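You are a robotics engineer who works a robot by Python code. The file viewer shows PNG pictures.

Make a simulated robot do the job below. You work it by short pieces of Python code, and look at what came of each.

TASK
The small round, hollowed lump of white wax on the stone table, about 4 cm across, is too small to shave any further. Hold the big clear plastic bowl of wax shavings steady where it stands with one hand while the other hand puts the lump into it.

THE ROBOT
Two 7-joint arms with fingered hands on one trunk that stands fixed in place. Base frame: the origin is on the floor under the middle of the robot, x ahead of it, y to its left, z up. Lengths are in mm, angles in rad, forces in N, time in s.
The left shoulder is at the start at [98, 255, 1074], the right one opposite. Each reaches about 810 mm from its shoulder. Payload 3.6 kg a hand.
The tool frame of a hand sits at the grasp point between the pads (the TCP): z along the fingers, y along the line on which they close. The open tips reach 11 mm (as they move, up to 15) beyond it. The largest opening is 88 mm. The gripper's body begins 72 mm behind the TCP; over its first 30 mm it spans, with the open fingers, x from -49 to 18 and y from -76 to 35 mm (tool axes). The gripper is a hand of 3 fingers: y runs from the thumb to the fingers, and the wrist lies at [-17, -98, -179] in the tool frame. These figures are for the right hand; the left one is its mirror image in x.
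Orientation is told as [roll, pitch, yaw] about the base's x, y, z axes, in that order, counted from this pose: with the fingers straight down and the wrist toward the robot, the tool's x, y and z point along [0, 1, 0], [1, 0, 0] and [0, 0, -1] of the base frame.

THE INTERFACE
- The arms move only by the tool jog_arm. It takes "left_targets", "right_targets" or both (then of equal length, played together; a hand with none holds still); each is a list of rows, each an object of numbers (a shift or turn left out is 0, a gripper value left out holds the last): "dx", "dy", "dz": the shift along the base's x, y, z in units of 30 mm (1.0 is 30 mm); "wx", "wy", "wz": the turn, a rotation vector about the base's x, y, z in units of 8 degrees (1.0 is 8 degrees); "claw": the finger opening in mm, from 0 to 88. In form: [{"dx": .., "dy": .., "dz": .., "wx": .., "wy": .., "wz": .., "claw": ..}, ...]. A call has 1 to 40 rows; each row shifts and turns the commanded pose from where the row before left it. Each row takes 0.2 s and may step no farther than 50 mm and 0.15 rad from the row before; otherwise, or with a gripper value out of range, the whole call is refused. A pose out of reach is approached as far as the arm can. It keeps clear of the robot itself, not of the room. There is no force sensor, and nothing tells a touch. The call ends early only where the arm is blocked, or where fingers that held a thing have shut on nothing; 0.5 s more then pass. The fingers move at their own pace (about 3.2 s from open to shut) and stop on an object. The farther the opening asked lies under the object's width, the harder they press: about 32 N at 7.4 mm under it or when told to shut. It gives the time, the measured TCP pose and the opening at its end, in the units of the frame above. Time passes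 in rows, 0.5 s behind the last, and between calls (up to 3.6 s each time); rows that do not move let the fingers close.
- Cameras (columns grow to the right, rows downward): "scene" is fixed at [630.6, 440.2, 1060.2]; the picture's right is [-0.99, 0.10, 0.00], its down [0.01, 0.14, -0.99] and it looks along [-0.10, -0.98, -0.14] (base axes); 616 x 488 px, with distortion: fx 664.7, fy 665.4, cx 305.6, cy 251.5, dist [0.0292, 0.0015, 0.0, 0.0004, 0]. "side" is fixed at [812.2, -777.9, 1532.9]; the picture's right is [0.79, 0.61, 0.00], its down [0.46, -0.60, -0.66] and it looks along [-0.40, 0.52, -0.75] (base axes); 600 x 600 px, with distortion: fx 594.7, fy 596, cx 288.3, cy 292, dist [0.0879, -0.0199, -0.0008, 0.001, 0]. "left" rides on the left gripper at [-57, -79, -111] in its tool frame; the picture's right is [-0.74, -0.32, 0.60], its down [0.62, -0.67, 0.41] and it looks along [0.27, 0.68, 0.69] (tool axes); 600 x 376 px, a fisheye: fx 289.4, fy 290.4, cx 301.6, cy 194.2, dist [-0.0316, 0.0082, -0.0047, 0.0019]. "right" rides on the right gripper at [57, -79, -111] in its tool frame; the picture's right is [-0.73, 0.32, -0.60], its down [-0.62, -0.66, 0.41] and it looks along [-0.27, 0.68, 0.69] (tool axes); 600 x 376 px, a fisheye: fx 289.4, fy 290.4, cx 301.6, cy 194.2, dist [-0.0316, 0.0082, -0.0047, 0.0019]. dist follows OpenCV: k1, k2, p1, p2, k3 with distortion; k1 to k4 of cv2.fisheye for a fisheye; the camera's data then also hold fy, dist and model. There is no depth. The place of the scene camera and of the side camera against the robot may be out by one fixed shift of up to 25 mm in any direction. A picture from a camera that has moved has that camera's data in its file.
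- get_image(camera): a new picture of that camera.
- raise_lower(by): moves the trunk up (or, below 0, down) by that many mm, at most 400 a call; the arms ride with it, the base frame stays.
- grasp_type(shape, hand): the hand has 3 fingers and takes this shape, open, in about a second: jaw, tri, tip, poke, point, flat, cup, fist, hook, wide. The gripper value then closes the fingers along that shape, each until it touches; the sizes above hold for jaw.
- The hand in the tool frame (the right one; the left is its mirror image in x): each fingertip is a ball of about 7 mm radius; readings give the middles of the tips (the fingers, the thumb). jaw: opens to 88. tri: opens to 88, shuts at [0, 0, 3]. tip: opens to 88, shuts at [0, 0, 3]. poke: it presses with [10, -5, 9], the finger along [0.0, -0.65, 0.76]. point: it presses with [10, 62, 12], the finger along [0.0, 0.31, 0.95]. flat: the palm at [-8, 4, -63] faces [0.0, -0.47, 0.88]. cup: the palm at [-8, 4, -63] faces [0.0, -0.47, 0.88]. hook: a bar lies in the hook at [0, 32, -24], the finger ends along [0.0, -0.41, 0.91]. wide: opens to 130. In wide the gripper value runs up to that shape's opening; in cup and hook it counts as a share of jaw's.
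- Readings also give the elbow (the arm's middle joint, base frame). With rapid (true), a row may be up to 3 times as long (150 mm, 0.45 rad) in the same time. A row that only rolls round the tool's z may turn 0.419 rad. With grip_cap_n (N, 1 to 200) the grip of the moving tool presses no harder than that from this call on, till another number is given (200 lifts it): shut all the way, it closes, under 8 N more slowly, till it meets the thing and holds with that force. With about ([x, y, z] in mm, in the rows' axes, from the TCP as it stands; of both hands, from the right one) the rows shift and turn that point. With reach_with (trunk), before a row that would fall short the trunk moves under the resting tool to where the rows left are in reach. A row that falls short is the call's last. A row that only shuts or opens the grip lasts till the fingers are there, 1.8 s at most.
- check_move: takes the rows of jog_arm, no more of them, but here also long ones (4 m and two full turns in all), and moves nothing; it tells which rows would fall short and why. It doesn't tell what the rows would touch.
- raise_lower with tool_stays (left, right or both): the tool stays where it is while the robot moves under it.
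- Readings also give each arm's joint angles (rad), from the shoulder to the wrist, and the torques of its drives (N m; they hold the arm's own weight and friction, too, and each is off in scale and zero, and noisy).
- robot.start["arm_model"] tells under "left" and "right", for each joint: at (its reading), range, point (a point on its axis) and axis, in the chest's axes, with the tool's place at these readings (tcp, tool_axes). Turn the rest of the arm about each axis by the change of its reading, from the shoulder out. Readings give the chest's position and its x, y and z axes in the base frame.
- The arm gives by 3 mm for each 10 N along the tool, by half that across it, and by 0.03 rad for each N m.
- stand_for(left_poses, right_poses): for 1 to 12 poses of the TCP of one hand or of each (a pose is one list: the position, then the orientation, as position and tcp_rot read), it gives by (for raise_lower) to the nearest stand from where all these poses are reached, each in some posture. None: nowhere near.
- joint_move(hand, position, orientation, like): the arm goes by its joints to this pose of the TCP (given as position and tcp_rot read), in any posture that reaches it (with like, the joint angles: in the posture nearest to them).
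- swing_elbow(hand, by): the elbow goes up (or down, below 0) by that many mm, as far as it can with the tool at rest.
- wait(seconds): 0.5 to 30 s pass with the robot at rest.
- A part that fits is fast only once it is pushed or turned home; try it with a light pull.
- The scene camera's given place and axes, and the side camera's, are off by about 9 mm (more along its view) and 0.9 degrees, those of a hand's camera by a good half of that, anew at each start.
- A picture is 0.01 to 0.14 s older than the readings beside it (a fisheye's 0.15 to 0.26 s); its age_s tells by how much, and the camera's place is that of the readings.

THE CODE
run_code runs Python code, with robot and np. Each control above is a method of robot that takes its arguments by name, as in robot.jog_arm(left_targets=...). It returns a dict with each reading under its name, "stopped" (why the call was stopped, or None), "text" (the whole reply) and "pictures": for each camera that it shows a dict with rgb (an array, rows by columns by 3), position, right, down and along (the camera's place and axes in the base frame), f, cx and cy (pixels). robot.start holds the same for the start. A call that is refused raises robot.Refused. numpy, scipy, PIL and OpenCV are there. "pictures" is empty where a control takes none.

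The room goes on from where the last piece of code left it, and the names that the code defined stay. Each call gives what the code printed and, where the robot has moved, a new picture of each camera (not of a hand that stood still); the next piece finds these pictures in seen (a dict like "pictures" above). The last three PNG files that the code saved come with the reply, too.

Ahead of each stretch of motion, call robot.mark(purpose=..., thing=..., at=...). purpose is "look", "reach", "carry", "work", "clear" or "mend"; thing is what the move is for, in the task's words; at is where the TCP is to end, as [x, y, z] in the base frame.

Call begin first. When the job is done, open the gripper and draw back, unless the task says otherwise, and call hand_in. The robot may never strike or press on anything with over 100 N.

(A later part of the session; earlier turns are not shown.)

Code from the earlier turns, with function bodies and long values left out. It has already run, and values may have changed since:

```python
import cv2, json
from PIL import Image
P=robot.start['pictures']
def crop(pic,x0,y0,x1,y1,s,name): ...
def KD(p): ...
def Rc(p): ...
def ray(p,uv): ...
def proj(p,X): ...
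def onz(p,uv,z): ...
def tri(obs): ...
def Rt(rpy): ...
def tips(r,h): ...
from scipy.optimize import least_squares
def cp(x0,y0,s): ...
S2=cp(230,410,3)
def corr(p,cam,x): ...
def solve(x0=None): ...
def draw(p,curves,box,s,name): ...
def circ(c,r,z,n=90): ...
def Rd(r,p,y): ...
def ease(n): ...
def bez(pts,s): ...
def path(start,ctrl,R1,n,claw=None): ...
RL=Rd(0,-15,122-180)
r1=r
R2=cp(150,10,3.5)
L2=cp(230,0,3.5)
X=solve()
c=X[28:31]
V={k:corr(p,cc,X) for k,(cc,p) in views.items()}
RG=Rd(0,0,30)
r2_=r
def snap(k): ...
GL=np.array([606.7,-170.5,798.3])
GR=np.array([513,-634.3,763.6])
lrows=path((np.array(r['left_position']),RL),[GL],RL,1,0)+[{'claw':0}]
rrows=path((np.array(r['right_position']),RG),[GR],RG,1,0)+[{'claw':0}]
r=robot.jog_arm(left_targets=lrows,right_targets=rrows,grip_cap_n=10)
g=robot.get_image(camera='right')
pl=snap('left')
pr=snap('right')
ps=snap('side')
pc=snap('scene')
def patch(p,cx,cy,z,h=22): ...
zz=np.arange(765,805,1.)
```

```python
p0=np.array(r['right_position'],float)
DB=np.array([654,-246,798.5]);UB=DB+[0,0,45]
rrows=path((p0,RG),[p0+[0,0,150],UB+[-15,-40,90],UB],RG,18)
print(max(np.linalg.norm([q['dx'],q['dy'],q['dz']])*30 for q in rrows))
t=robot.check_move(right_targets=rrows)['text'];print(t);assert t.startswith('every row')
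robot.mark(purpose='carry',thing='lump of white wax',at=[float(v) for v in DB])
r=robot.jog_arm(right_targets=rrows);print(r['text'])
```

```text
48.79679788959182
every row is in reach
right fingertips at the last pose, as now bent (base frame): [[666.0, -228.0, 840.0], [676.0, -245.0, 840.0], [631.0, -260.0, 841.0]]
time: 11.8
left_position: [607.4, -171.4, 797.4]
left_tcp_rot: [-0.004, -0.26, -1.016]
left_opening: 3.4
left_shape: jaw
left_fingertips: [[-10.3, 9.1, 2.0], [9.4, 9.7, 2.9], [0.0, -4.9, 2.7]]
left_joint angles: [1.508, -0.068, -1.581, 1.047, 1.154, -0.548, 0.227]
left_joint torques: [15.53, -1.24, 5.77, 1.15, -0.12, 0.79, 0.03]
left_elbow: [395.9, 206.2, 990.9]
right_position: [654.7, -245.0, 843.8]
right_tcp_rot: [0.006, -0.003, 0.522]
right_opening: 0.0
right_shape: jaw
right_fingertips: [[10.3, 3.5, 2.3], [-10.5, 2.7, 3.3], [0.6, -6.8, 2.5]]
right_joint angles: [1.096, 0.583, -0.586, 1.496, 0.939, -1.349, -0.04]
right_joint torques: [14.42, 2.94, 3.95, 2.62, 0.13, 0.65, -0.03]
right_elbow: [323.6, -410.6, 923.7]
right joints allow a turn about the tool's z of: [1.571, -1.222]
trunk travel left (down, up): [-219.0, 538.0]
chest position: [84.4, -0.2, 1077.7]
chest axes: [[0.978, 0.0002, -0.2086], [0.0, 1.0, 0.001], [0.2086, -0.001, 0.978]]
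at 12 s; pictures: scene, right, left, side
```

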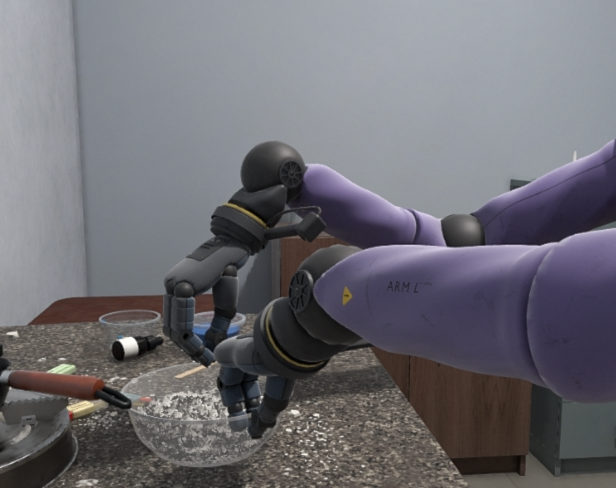

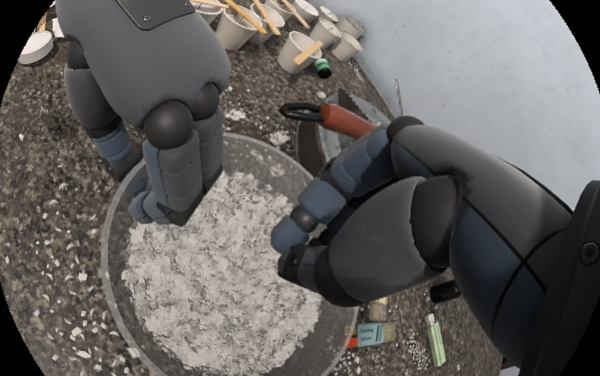

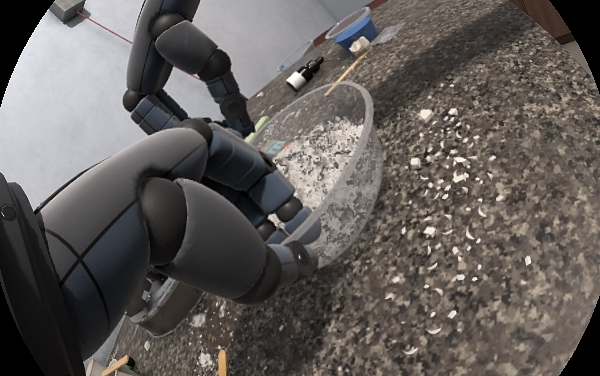

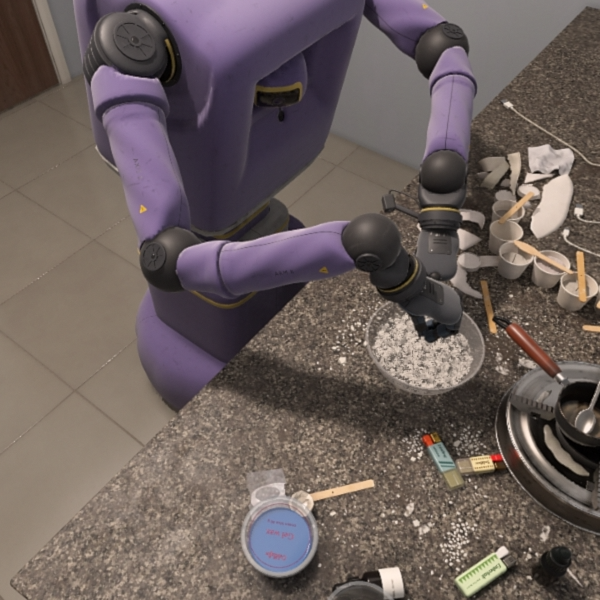

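```python
r4=r
pl=snap('left');pr=snap('right');ps=snap('side');pc=snap('scene')
crop(ps,235,455,385,545,7,'a.png');crop(pl,315,0,410,100,10,'b.png');crop(P['side'],235,455,385,545,7,'c.png')
print(tri([(ps,(302,501)),(pl,(359,45))]))
```

```text
(array([ 639.4, -524.4,  763.8]), [array([0.3, 0.1]), array([ 0.1, -0.2])])
at 12 s; pictures: a.png, b.png, c.png
```

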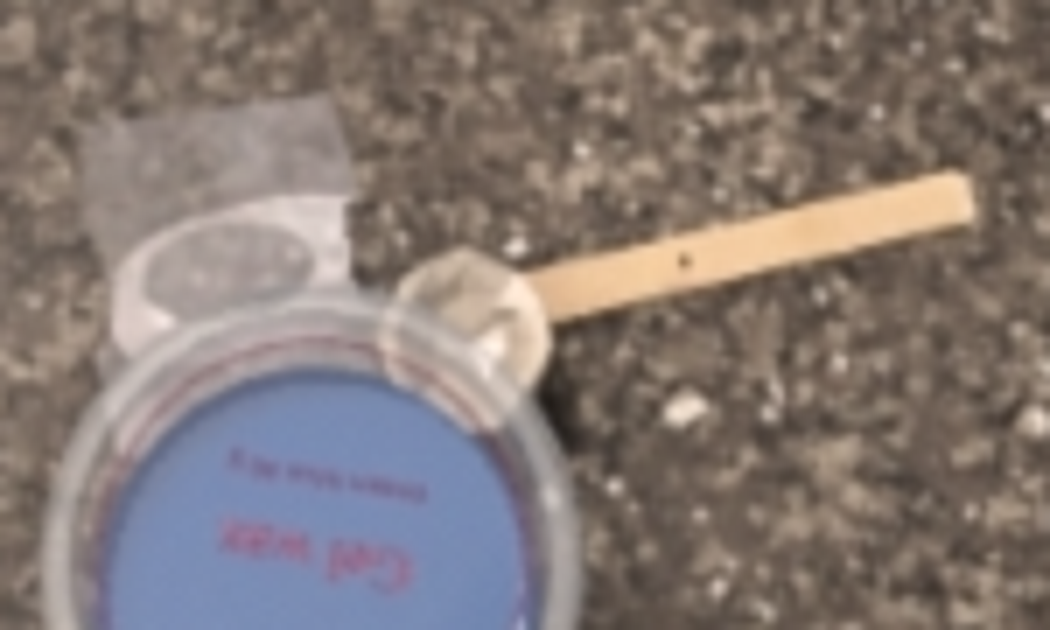

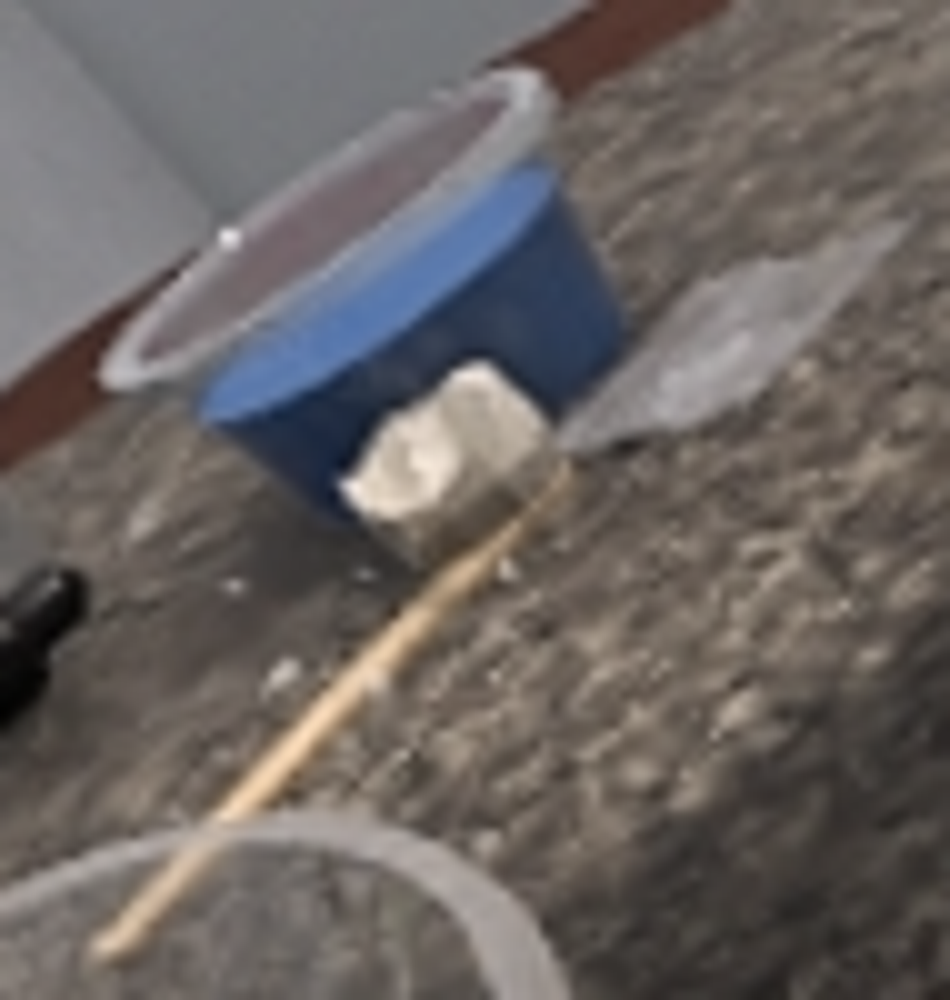

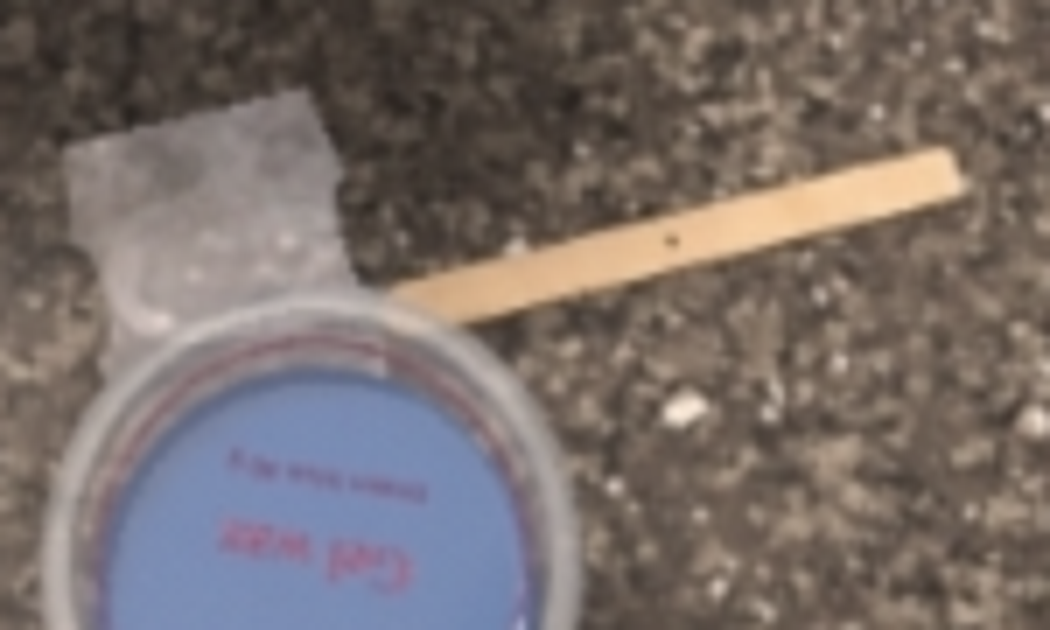

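```python
S7=cp(235,455,7);L10=cp(315,0,10)
tub=[(V['side'],[S2(*a) for a in [(35,380),(60,300),(150,257),(230,290),(265,380),(235,465),(150,503),(65,465)]]),
(V['right2'],[R2(*a) for a in [(335,260),(360,200),(420,180),(520,215),(610,305),(648,400),(625,460),(560,481),(460,450),(375,365)]]),
(V['left2'],[L2(*a) for a in [(390,200),(430,150),(480,115),(525,98),(541,120),(480,180),(420,206)]])]
def f(x): return np.concatenate([(np.linalg.norm(onz(p,np.array(u),x[2])[:,:2]-x[:2],axis=1)-x[3])*(1 if i<2 else .15) for i,(p,u) in enumerate(tub)])
s=least_squares(f,[640,-580,800,45]);TUB=s.x;print('tub',TUB,s.fun)
print('tub base',np.linalg.norm(onz(V['right2'],np.array([R2(*a) for a in [(312,385),(335,445),(385,492),(450,514)]]),751)[:,:2]-TUB[:2],axis=1))
o2=onz(ps,np.array([S7(*a) for a in [(378,335),(400,285),(460,248),(525,272),(552,335),(535,390),(490,435),(440,405),(390,375)]]),764);print(o2,o2.mean(0))
ims=[np.asarray(robot.get_image(camera='side')['pictures']['side']['rgb']).astype(float) for i in range(4)]
crop({'rgb':np.mean(ims,0)},280,480,325,525,20,'a.png')
ims=[np.asarray(robot.get_image(camera='left')['pictures']['left']['rgb']).astype(float) for i in range(4)]
crop({'rgb':np.mean(ims,0)},340,26,380,66,22,'b.png')
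crop(pc,140,240,300,400,6,'c.png');
```

```text
tub [ 647.7 -582.6  792.6   47.5] [-2.3 -0.6 -0.6 -0.6 -1.3 -0.2 -0.9 -1.5 -0.5 -1.3  0.4  2.2  1.1  0.9
 -0.5  0.7  3.3  1.5  0.2 -0.3 -0.2 -0.2  0.4  1.4  0.3]
tub base [31.2 31.8 32.2 32.9]
[[ 626.4 -536.6  764. ]
 [ 624.  -526.8  764. ]
 [ 628.7 -514.4  764. ]
 [ 640.9 -510.6  764. ]
 [ 651.7 -517.   764. ]
 [ 655.1 -527.   764. ]
 [ 653.4 -538.5  764. ]
 [ 643.1 -539.7  764. ]
 [ 632.6 -541.   764. ]] [ 639.6 -528.   764. ]
at 12 s; pictures: a.png, b.png, c.png
```

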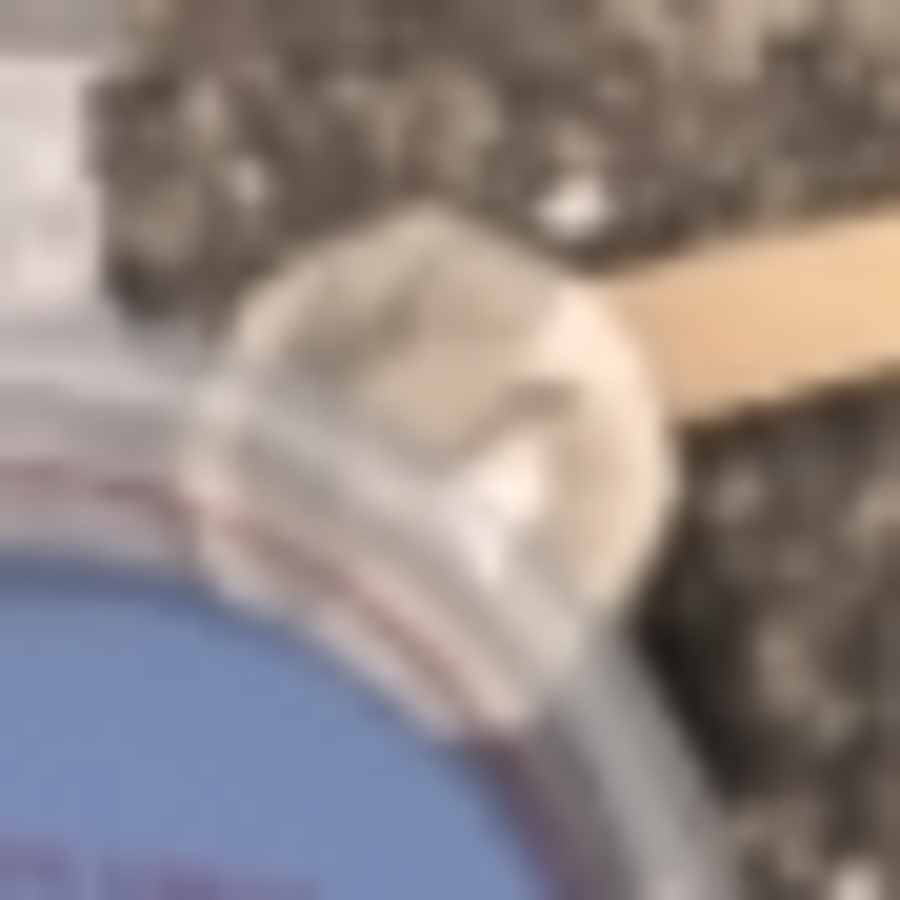

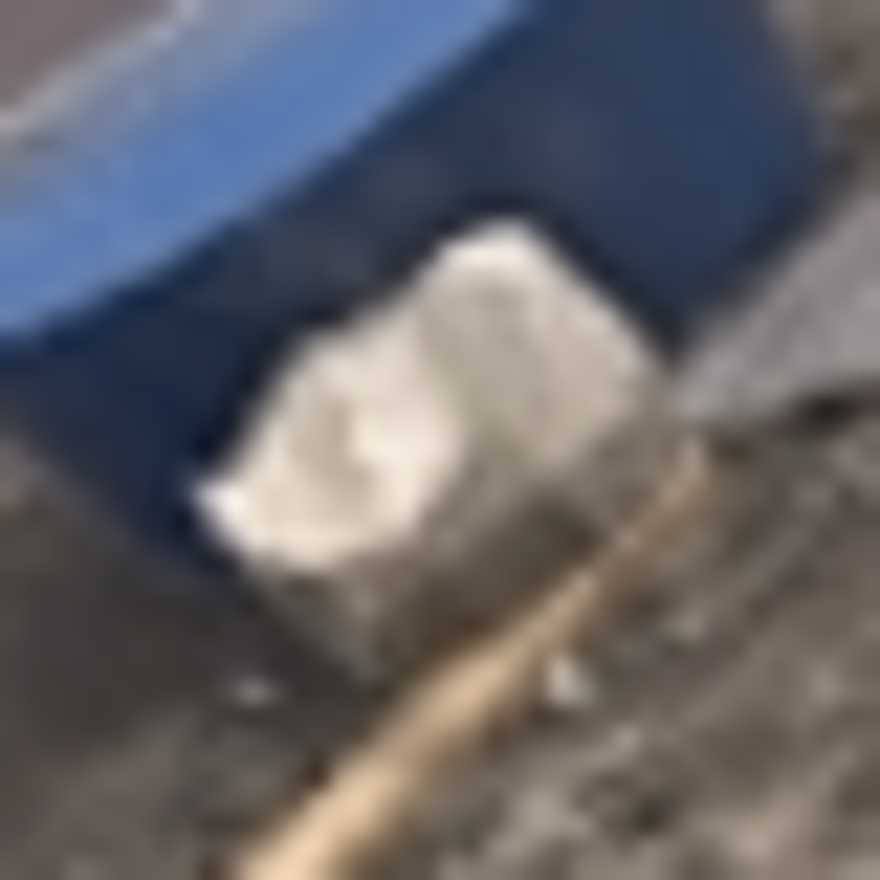

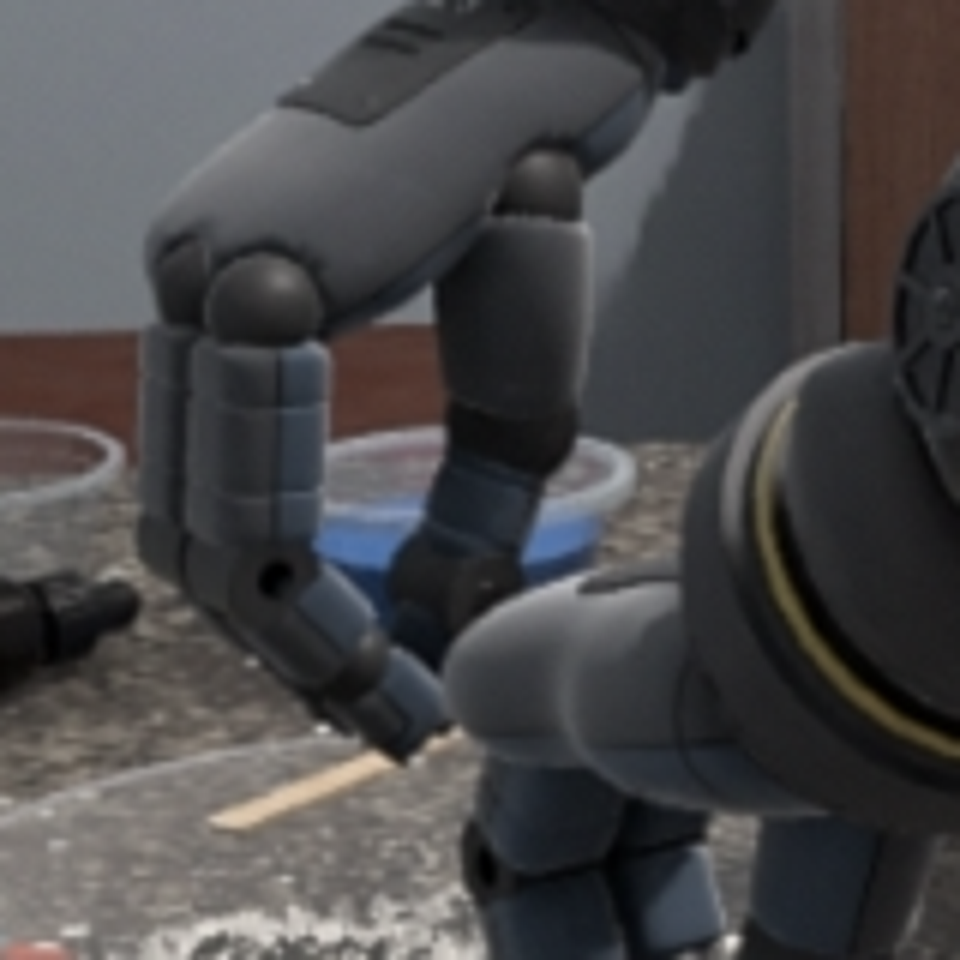

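```python
print(r2_['pictures'].keys(), r1['pictures'].keys())
def enh(p,box,s):
    a=np.asarray(p['rgb']).astype(np.float32)[box[1]:box[3],box[0]:box[2]]
    a=cv2.resize(a,None,fx=s,fy=s,interpolation=cv2.INTER_CUBIC);lo,hi=np.percentile(a,[5,99.8])
    return np.clip((a-lo)/(hi-lo)*255,0,255).astype(np.uint8)
if 'right' in r2_['pictures']:
    V['right3']=corr(r2_['pictures']['right'],'right',X)
    Image.fromarray(enh(V['right3'],(260,215,340,295),12)).save('a.png');print(V['right3']['position'])
Image.fromarray(enh(V['right2'],(220,245,285,310),14)).save('b.png');print(V['right2']['position'])
Image.fromarray(enh(V['scene'],(283,314,317,342),26)).save('c.png')
```

```text
dict_keys([]) dict_keys([])
[ 433.7 -574.8  929.8]
at 12 s; pictures: b.png, c.png
```

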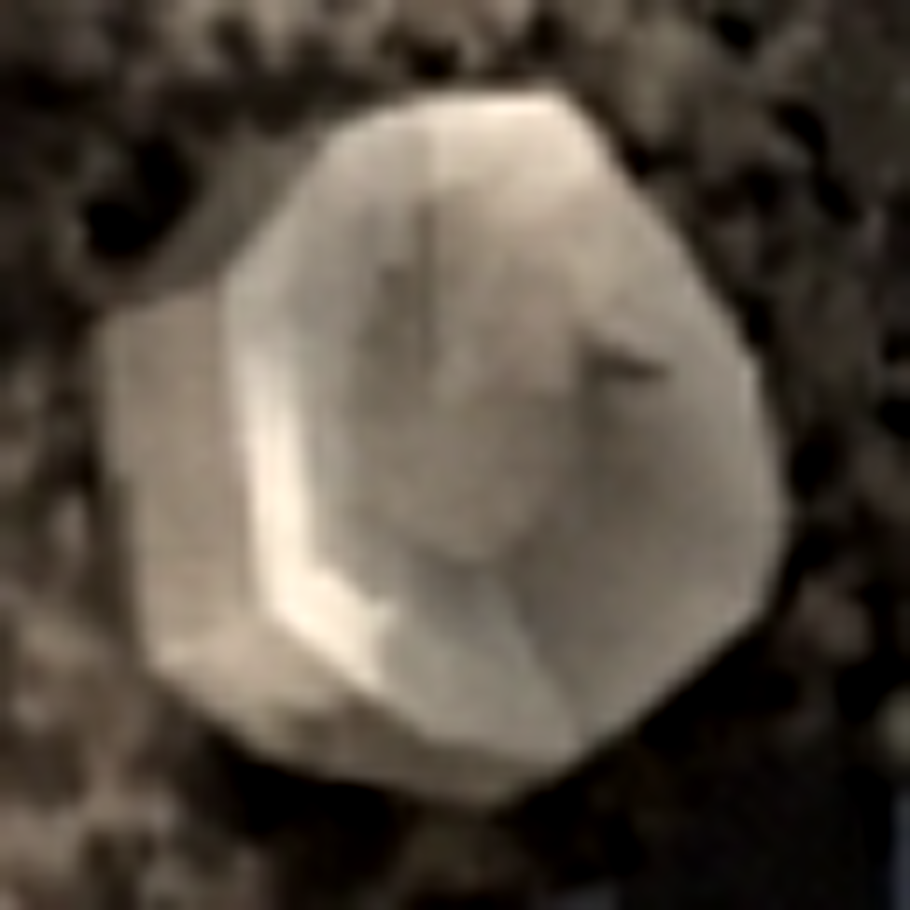

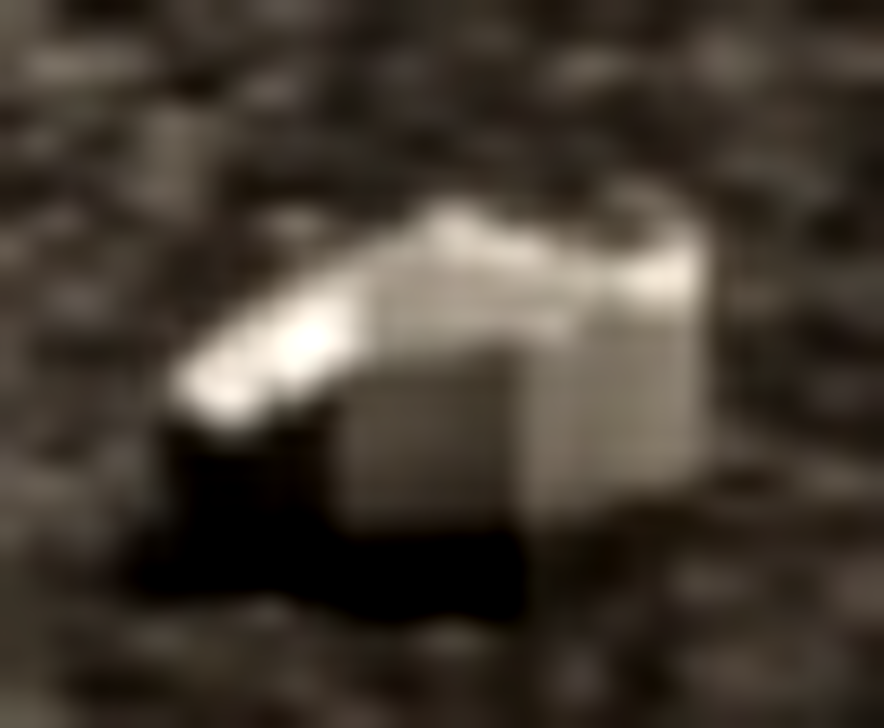

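```python
RG2=Rd(-11,0,19);G2=np.array([639.5,-526.5,764]);H2=G2-RG2[:,2]*56
print(RG2[:,2],H2)
p0=np.array(r['right_position'],float)
rrows=path((p0,RG),[p0+[0,-50,35],H2-RG2[:,2]*45+[0,20,0],H2],RG2,13,46)
t=robot.check_move(right_targets=rrows+path((H2,RG2),[G2],RG2,4))['text'];print(t);assert t.startswith('every row')
robot.mark(purpose='mend',thing='lump of white wax',at=[float(v) for v in G2])
r=robot.jog_arm(right_targets=rrows);print(r['text']);r5=r
```

```text
[ 0.1 -0.2 -1. ] [ 636.  -516.4  819. ]
every row is in reach
right fingertips at the last pose, as now bent (base frame): [[639.0, -518.0, 759.0], [645.0, -537.0, 763.0], [633.0, -530.0, 762.0]]
time: 14.7
left_position: [607.5, -171.3, 797.4]
left_tcp_rot: [-0.004, -0.258, -1.016]
left_opening: 2.4
left_shape: jaw
left_fingertips: [[-10.3, 9.1, 2.0], [9.4, 9.7, 2.9], [0.0, -4.9, 2.7]]
left_joint angles: [1.508, -0.066, -1.581, 1.049, 1.155, -0.546, 0.225]
left_joint torques: [15.77, -1.26, 5.79, 1.0, -0.12, 0.8, 0.03]
left_elbow: [397.9, 205.3, 990.6]
right_position: [636.0, -517.4, 817.6]
right_tcp_rot: [-0.188, -0.004, 0.332]
right_opening: 45.6
right_shape: jaw
right_fingertips: [[10.3, 30.7, 4.2], [-9.8, 29.8, 3.1], [-0.1, -31.8, 3.5]]
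right_joint angles: [0.942, 0.93, -0.389, 1.255, 1.059, -1.141, -0.44]
right_joint torques: [11.34, 7.36, 4.3, 3.11, 0.03, 0.66, 0.0]
right_elbow: [249.3, -497.4, 946.9]
right joints allow a turn about the tool's z of: [2.618, -0.873]
trunk travel left (down, up): [-219.0, 538.0]
chest position: [84.1, -2.0, 1077.0]
chest axes: [[0.978, 0.0003, -0.2084], [0.0, 1.0, 0.0016], [0.2084, -0.0016, 0.978]]
at 15 s; pictures: scene, right, side
```

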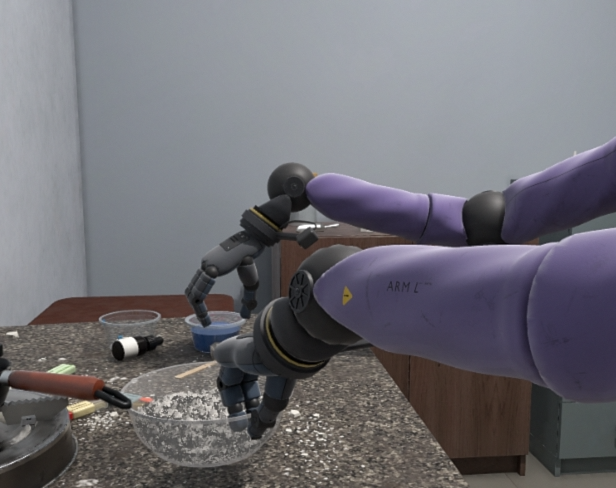

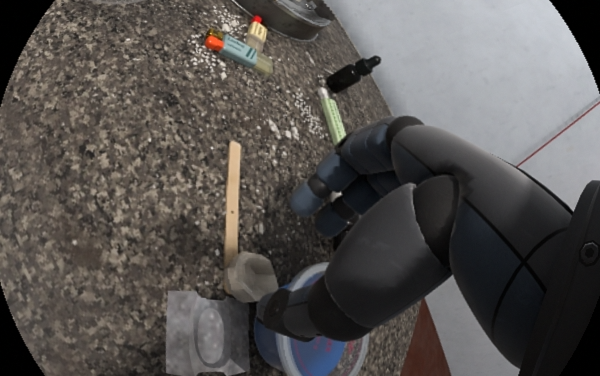

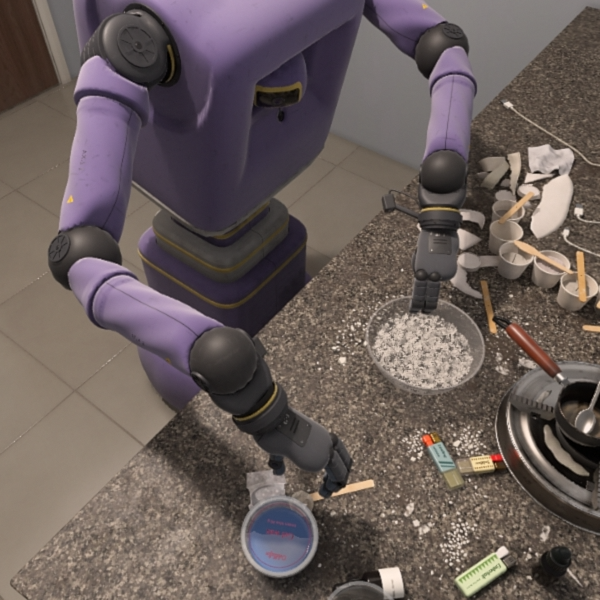

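```python
ps4,pl4=ps,pl
def snapavg(k,n=5):
    L_=[snap(k) for i in range(n)];p=dict(L_[0]);p['rgb']=np.mean([np.asarray(q['rgb']).astype(float) for q in L_],0);return p
pr5=snapavg('right');pl5=snapavg('left');pc5=snapavg('scene')
Image.fromarray(enh(pr5,(215,242,285,312),14)).save('a.png')
draw(pr5,[(circ(TUB,47.5,792.6),(255,0,0)),(circ(TUB,32,751),(255,0,255)),(o2,(0,255,0)),(tips(r,'right'),(255,255,0))],(190,160,400,376),4.5,'b.png')
im=Image.new('RGB',(1200,700));im.paste(Image.fromarray(enh(pl5,(320,0,390,70),9)),(0,0));im.paste(Image.fromarray(enh(pc5,(180,295,250,375),8)),(635,0));im.save('c.png')
print(pr5['position'])
```

```text
[ 537.5 -469.7  912.6]
at 15 s; pictures: a.png, b.png, c.png
```

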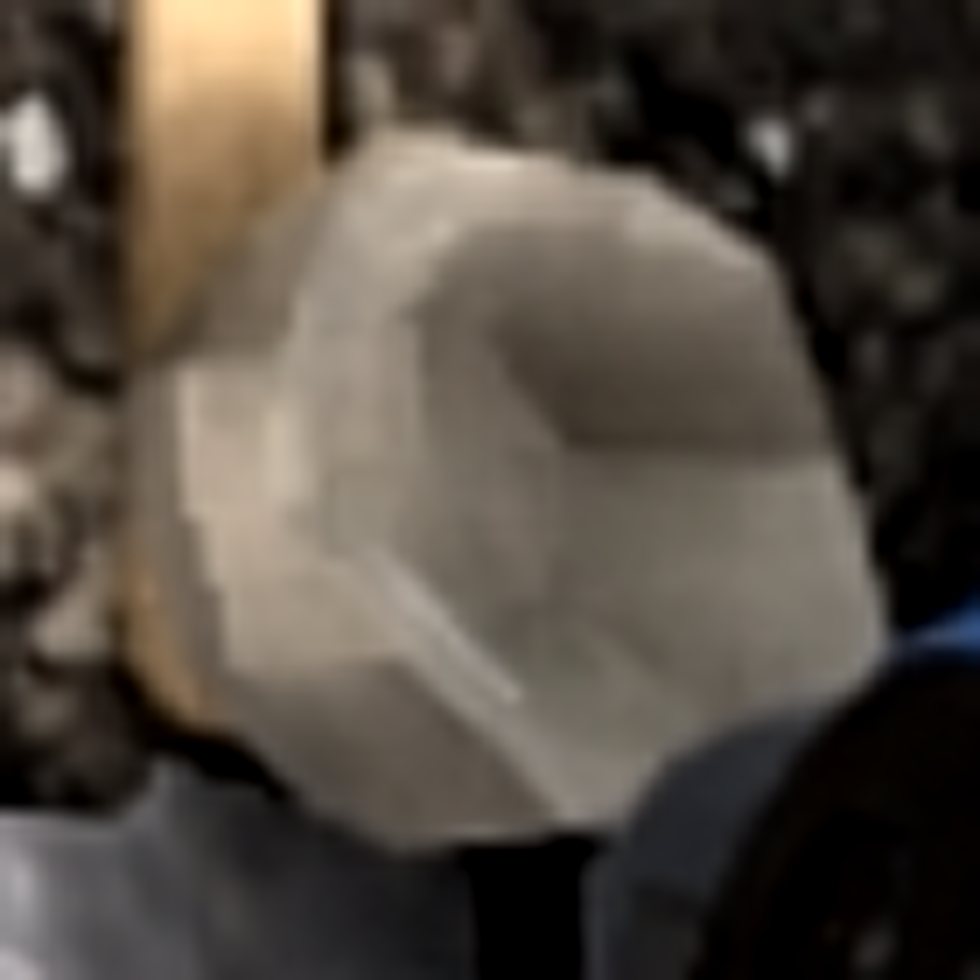

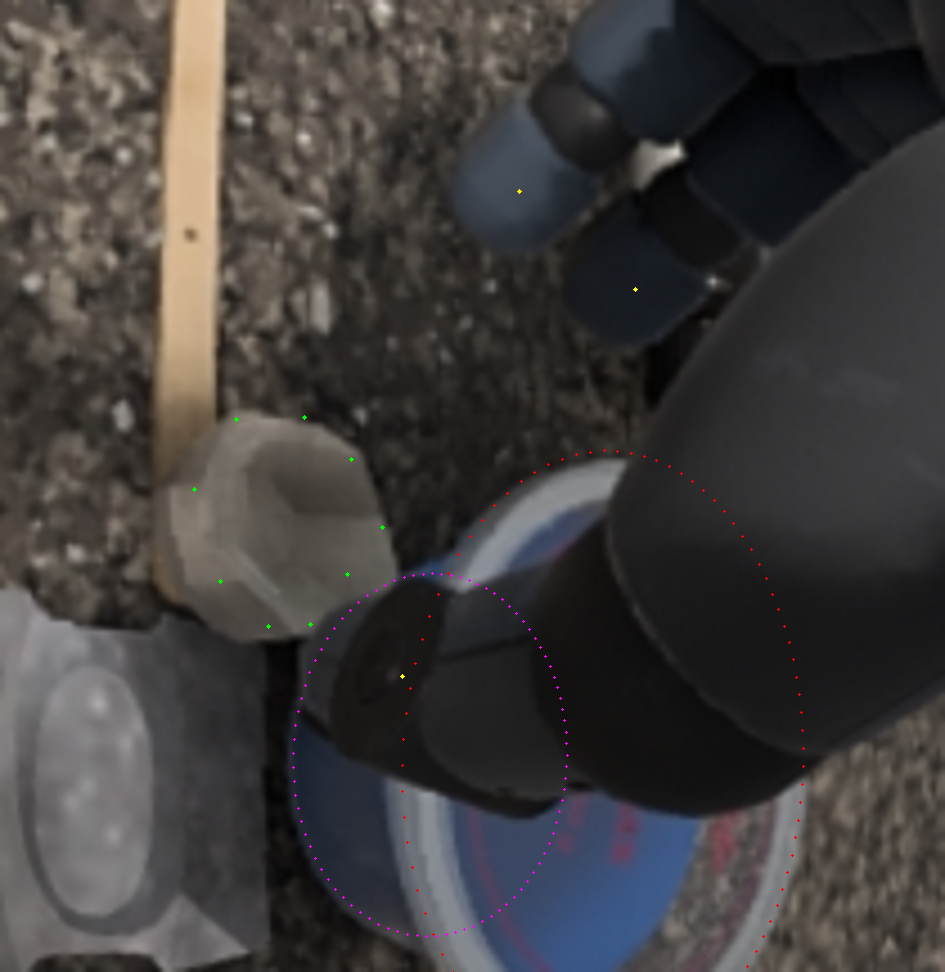

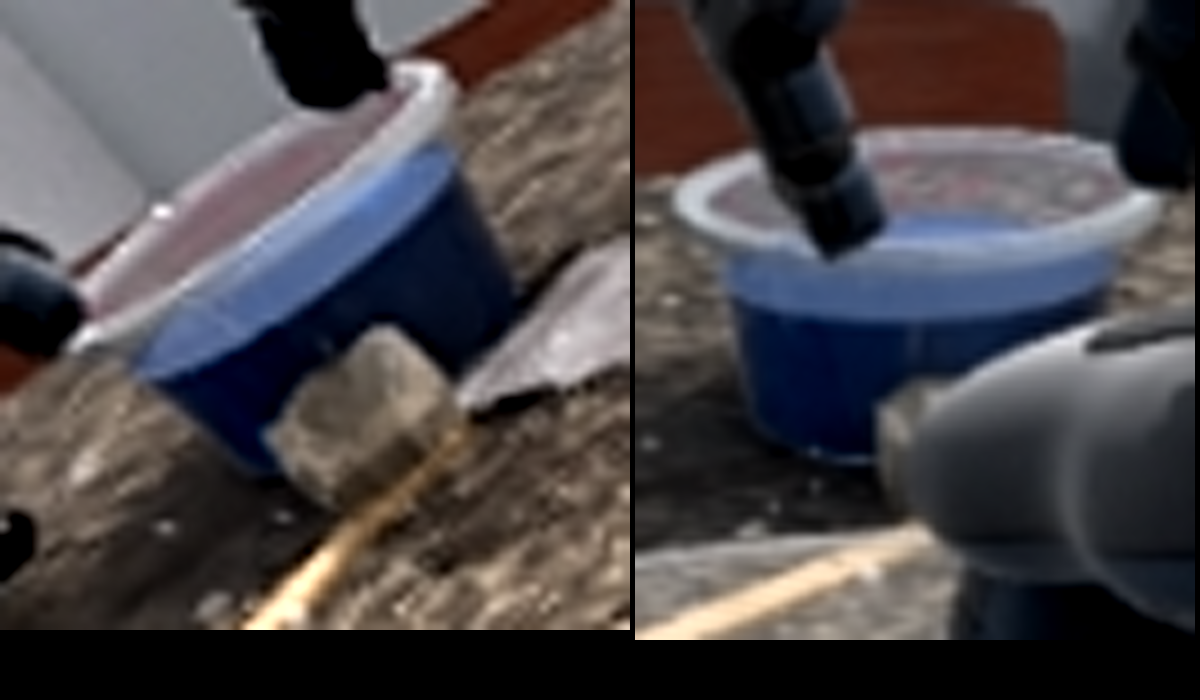

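```python
E=cp(215,242,14);S20=cp(280,480,20);L22=cp(340,26,22)
for b in [(320,180),(180,365),(230,670),(395,855)]: print('bot',b,onz(pr5,E(*b),756))
for a,b in [((425,205),(290,355)),((425,205),(400,660)),((245,305),(400,660)),((180,470),(575,830)),((590,290),(380,140)),((680,470),(650,180)),((630,620),(770,260)),((490,750),(890,640)),((490,750),(835,455))]:
    print(a,b,tri([(ps4,S20(*a)),(pr5,E(*b))]))
sil2=[(pr5,[E(*a) for a in [(380,130),(450,130),(650,175),(770,258),(840,460),(890,640),(800,800),(640,850),(395,858),(225,725),(130,520),(135,370),(230,250)]]),
(ps4,[S20(*a) for a in [(425,200),(590,280),(650,370),(682,470),(632,620),(560,740),(470,760),(225,595),(178,470),(205,380),(245,300)]]),
(pl4,[L22(*a) for a in [(192,495),(290,345),(400,300),(450,240),(515,220),(660,370),(690,430),(600,520),(430,670),(370,685),(250,570)]])]
xs=np.arange(618,663,2.);ys=np.arange(-550,-505,2.);zs=np.arange(749,782,1.)
G=np.stack(np.meshgrid(xs,ys,zs,indexing='ij'),-1);ok=np.ones(G.shape[:3],bool)
for p,s in sil2:
    u=proj(p,G.reshape(-1,3));s=np.array(s,np.float32)
    ok&=np.array([cv2.pointPolygonTest(s,(float(a),float(b)),True)>-.4 for a,b in u]).reshape(ok.shape)
print('     '+' '.join('%3d'%x for x in xs))
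for j in range(len(ys))[::-1]: print('%4d '%ys[j]+' '.join('%3d'%(zs[ok[i,j]].max()-750) if ok[i,j].any() else '  .' for i in range(len(xs))))
B45=cp(190,160,4.5)
tub.insert(2,(pr5,[B45(*a) for a in [(455,580),(490,520),(550,475),(620,457),(385,780),(392,860),(420,950),(803,800),(790,890),(760,960)]]))
def f(x): return np.concatenate([(np.linalg.norm(onz(p,np.array(u),x[2])[:,:2]-x[:2],axis=1)-x[3])*(1 if i<3 else .15) for i,(p,u) in enumerate(tub)])
TUB=least_squares(f,TUB).x;print(TUB)
```

```text
bot (320, 180) [ 642.6 -511.7  756. ]
bot (180, 365) [ 630.5 -514.2  756. ]
bot (230, 670) [ 623.7 -526.7  756. ]
bot (395, 855) [ 625.4 -538.9  756. ]
(425, 205) (290, 355) (array([ 629.6, -514.4,  765.9]), [array([ 0.1, -0. ]), array([0. , 0.2])])
(425, 205) (400, 660) (array([ 626.9, -521.4,  771.6]), [array([-4.8,  1.1]), array([  0.8, -10.5])])
(245, 305) (400, 660) (array([ 624.7, -527.4,  767.7]), [array([ 0., -0.]), array([0., 0.])])
(180, 470) (575, 830) (array([ 627.6, -538.7,  767.8]), [array([-0.3,  0.1]), array([ 0.1, -0.7])])
(590, 290) (380, 140) (array([ 641.2, -510.8,  763.3]), [array([ 0.6, -0.2]), array([-0. ,  1.3])])
(680, 470) (650, 180) (array([ 652.5, -518.8,  766. ]), [array([-0.5,  0.2]), array([ 0., -1.])])
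(630, 620) (770, 260) (array([ 656. , -527.2,  765.2]), [array([ 0.4, -0.2]), array([0. , 0.8])])
(490, 750) (890, 640) (array([ 651.7, -542.6,  766.4]), [array([-2.5,  0.6]), array([ 0.3, -4.7])])
(490, 750) (835, 455) (array([ 653.8, -538.1,  763.6]), [array([ 0.9, -0.3]), array([-0. ,  1.8])])
     618 620 622 624 626 628 630 632 634 636 638 640 642 644 646 648 650 652 654 656 658 660 662
-506   .   .   .   .   .   .   .   .   .   .   .   .   .   .   .   .   .   .   .   .   .   .   .
-508   .   .   .   .   .   .   .   .   .   .   .   .   .   .   .   .   .   .   .   .   .   .   .
-510   .   .   .   .   .   .   .   .   .   .   .  12   .   .   .   .   .   .   .   .   .   .   .
-512   .   .   .   .   .  11  12  13  14  15  16  17  17  14  11   5   .   .   .   .   .   .   .
-514   .   .   .   .   8  13  17  18  19  20  21  22  23  21  18  13   8   .   .   .   .   .   .
-516   .   .   .   .  10  15  20  23  24  25  26  26  26  25  23  18  13   9   .   .   .   .   .
-518   .   .   .   7  12  18  23  25  25  25  25  25  26  25  24  22  19  14   .   .   .   .   .
-520   .   .   .  10  15  20  25  25  24  24  25  25  25  24  24  23  20  17   .   .   .   .   .
-522   .   .   .  12  17  22  25  24  24  24  24  24  25  24  23  23  22  19  15   .   .   .   .
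-524   .   .   .  14  19  24  25  24  23  23  23  24  24  24  23  22  21  20  17   .   .   .   .
-526   .   .   .  14  21  24  24  24  23  22  23  23  23  24  23  22  21  20  18   .   .   .   .
-528   .   .   .   8  23  23  23  23  23  22  22  22  23  23  23  22  21  20  17  15   .   .   .
-530   .   .   .   .  20  22  23  23  22  22  21  22  22  22  22  22  21  19  17  15   .   .   .
-532   .   .   .   .  14  22  22  23  22  21  21  21  21  22  22  21  21  18  16  14   .   .   .
-534   .   .   .   .   8  21  21  22  22  21  20  20  21  21  21  21  20  18  16  13   .   .   .
-536   .   .   .   .   .  20  21  21  21  21  20  20  20  20  21  21  19  17  15  13   .   .   .
-538   .   .   .   .   .  14  20  21  21  20  20  19  19  20  20  20  18  16  14   .   .   .   .
-540   .   .   .   .   .   .  19  20  20  20  19  19  19  19  19  20  18  15   .   .   .   .   .
-542   .   .   .   .   .   .   .   .  20  20  19  18  18  19  19  19  17   .   .   .   .   .   .
-544   .   .   .   .   .   .   .   .   .   .   .   .   .   .   .   .   .   .   .   .   .   .   .
-546   .   .   .   .   .   .   .   .   .   .   .   .   .   .   .   .   .   .   .   .   .   .   .
-548   .   .   .   .   .   .   .   .   .   .   .   .   .   .   .   .   .   .   .   .   .   .   .
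-550   .   .   .   .   .   .   .   .   .   .   .   .   .   .   .   .   .   .   .   .   .   .   .
[ 646.8 -582.9  793.    47.7]
at 15 s; pictures: none, as the robot has not moved
```

```python
RG3=Rd(-11,0,13);G3=np.array([640,-529,763.6]);p0=np.array([635.9,-517.5,818.4])
rrows=path((p0,RG2),[G3+[-1,9,22],G3],RG3,8,46)
robot.mark(purpose='mend',thing='lump of white wax',at=[float(v) for v in G3])
r=robot.jog_arm(right_targets=rrows);print(r['text']);print(tips(r,'right'))
pr=snapavg('right',3);pl=snapavg('left',3);ps=snapavg('side',3)
Image.fromarray(enh(pr,(230,160,380,350),5)).save('a.png');Image.fromarray(enh(pl,(315,0,405,80),10)).save('b.png');Image.fromarray(enh(ps,(230,440,380,590),6)).save('c.png')
```

```text
time: 16.7
left_position: [607.5, -171.3, 797.5]
left_tcp_rot: [-0.002, -0.26, -1.016]
left_opening: 2.4
left_shape: jaw
left_fingertips: [[-10.3, 9.1, 2.0], [9.4, 9.7, 2.9], [0.0, -4.9, 2.7]]
left_joint angles: [1.508, -0.068, -1.581, 1.047, 1.155, -0.546, 0.225]
left_joint torques: [15.36, -1.76, 5.88, 0.77, -0.07, 0.77, -0.01]
left_elbow: [397.9, 205.3, 990.6]
right_position: [640.2, -528.5, 765.7]
right_tcp_rot: [-0.19, -0.002, 0.233]
right_opening: 45.8
right_shape: jaw
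right_fingertips: [[10.3, 30.7, 4.2], [-9.8, 29.8, 3.1], [-0.1, -31.8, 3.5]]
right_joint angles: [0.89, 0.876, -0.4, 1.157, 0.977, -1.019, -0.387]
right_joint torques: [11.42, 6.86, 3.4, 2.17, 0.01, 0.46, -0.06]
right_elbow: [252.7, -486.9, 931.3]
right joints allow a turn about the tool's z of: [2.269, -0.698]
trunk travel left (down, up): [-219.0, 538.0]
chest position: [84.0, -1.8, 1077.0]
chest axes: [[0.9781, 0.0003, -0.2082], [0.0, 1.0, 0.0014], [0.2082, -0.0014, 0.9781]]
[[ 667.9 -512.3  759.7]
 [ 671.6 -531.6  764.6]
 [ 609.4 -536.6  762.2]]
at 17 s; pictures: scene, right, side, a.png, b.png, c.png
```

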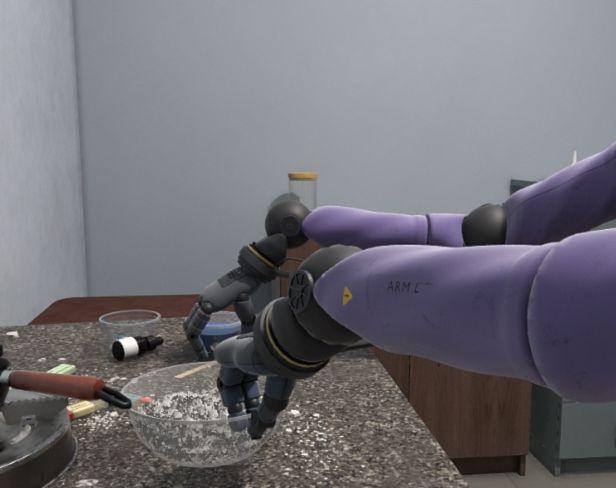

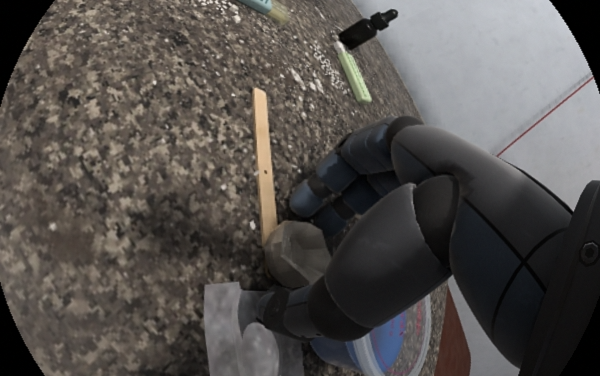

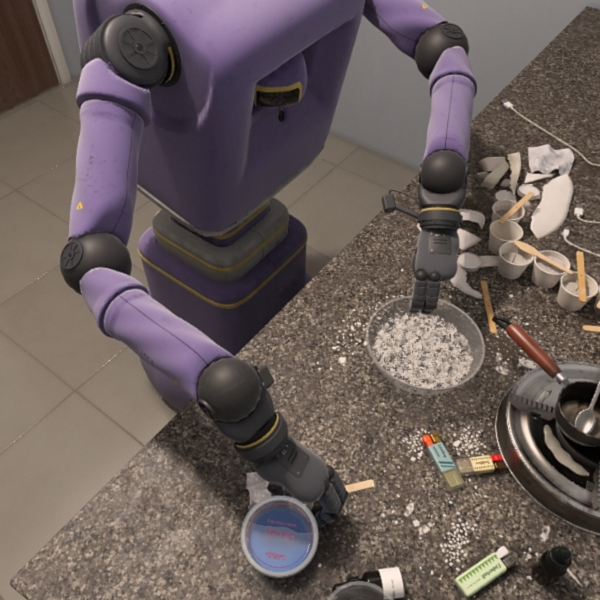

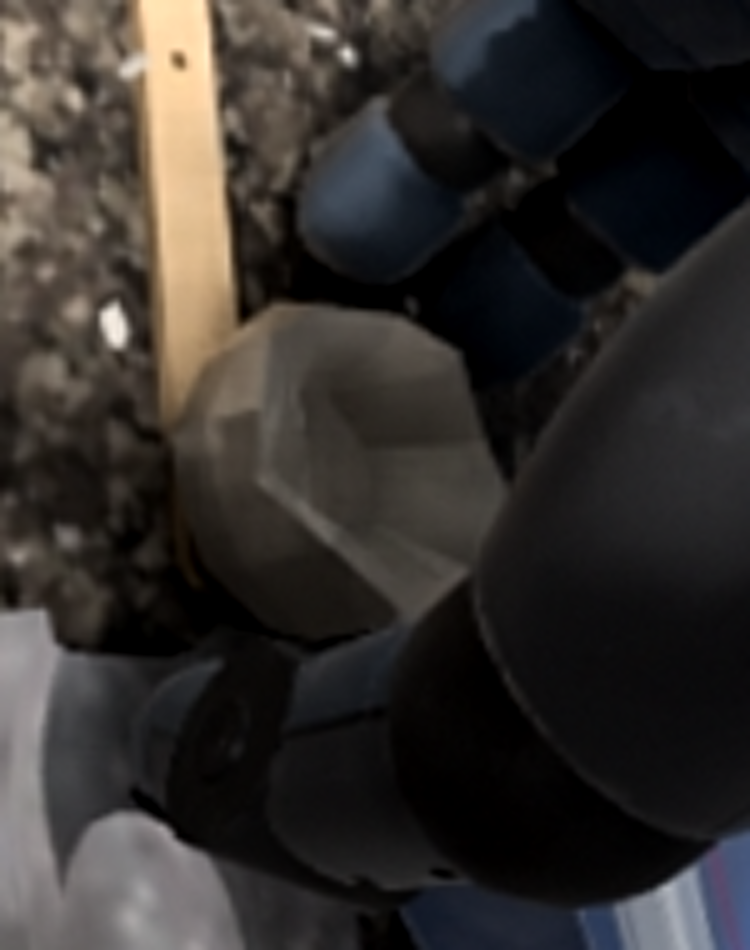

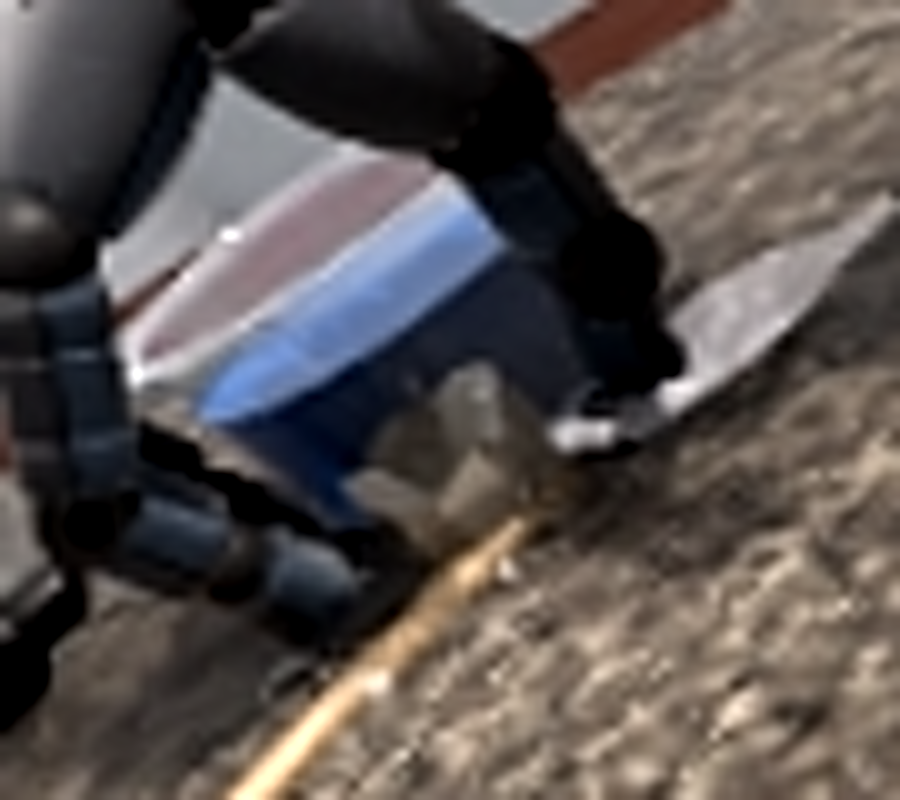

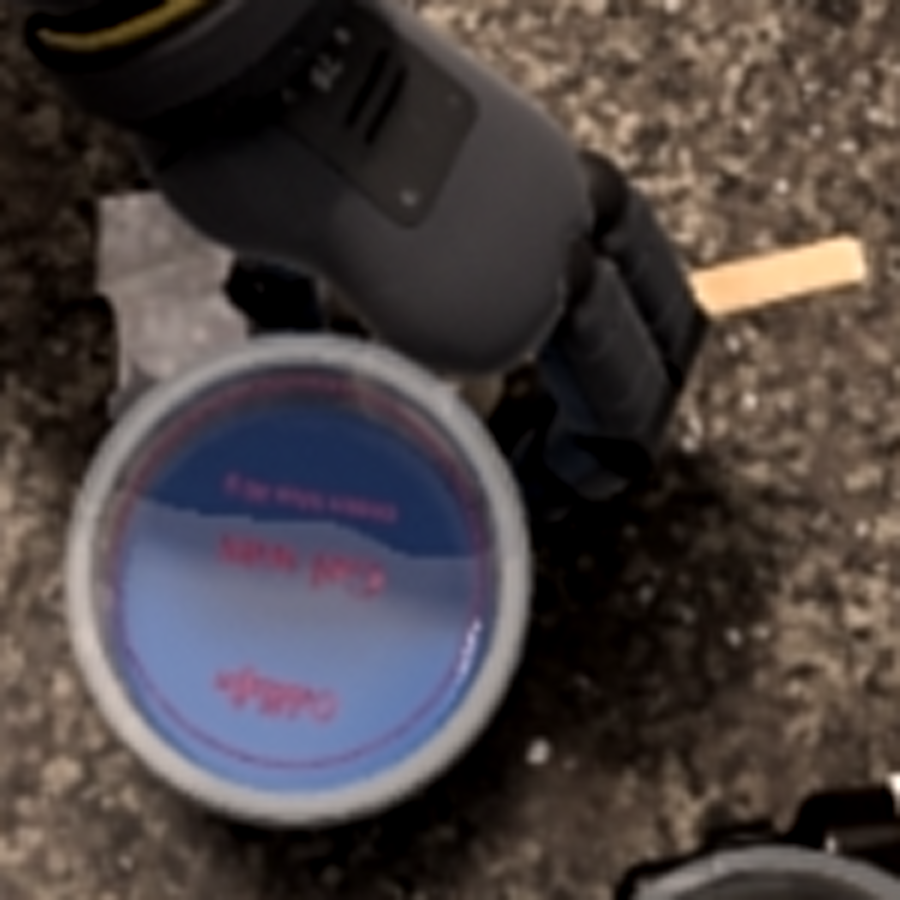

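```python
off=Rt(robot.start['right_tcp_rot']).T@(P['right']['position']-np.array(robot.start['right_position']))
raw=robot.get_image(camera='right')['pictures']['right'];now=raw['position']-Rt(r['right_tcp_rot'])@off;print(off,now)
dz=float(np.clip(763.6-(now[2]+r['right_position'][2])/2,-1.8,0));print(dz)
robot.mark(purpose='mend',thing='lump of white wax',at=[float(v) for v in G3])
r=robot.jog_arm(right_targets=[{'dz':dz/30,'claw':22},{'claw':22},{'claw':22},{'claw':22},{'claw':22}],grip_cap_n=4);print(r['text']);print(tips(r,'right'))
pr=snapavg('right',3);pl=snapavg('left',3)
Image.fromarray(enh(pr,(230,160,380,350),5)).save('a.png');Image.fromarray(enh(pl,(315,0,405,80),10)).save('b.png')
```

```text
[  59.2  -79.2 -112.5] [ 641.2 -528.3  765.9]
-1.8
time: 18.4
left_position: [607.2, -171.2, 797.4]
left_tcp_rot: [-0.004, -0.258, -1.016]
left_opening: 2.4
left_shape: jaw
left_fingertips: [[-10.3, 9.1, 2.0], [9.4, 9.7, 2.9], [0.0, -4.9, 2.7]]
left_joint angles: [1.508, -0.068, -1.581, 1.045, 1.157, -0.546, 0.223]
left_joint torques: [15.81, -1.18, 5.75, 1.42, -0.14, 0.76, 0.08]
left_elbow: [396.8, 204.5, 990.5]
right_position: [639.8, -528.8, 765.3]
right_tcp_rot: [-0.192, 0.0, 0.233]
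right_opening: 26.0
right_shape: jaw
right_fingertips: [[10.3, 19.2, 3.0], [-10.3, 19.4, 3.7], [-1.3, -22.9, 2.7]]
right_joint angles: [0.892, 0.874, -0.401, 1.154, 0.977, -1.021, -0.389]
right_joint torques: [10.02, 6.22, 2.96, 2.18, 0.05, 0.58, 0.0]
right_elbow: [252.7, -486.9, 931.3]
right joints allow a turn about the tool's z of: [2.269, -0.698]
trunk travel left (down, up): [-219.0, 538.0]
chest position: [83.6, -1.6, 1077.0]
chest axes: [[0.9781, 0.0003, -0.2079], [0.0, 1.0, 0.0012], [0.2079, -0.0012, 0.9781]]
[[ 656.3 -515.1  760.4]
 [ 661.2 -534.8  763.6]
 [ 617.9 -535.8  762.9]]
at 19 s; pictures: scene, right, side, a.png, b.png
```

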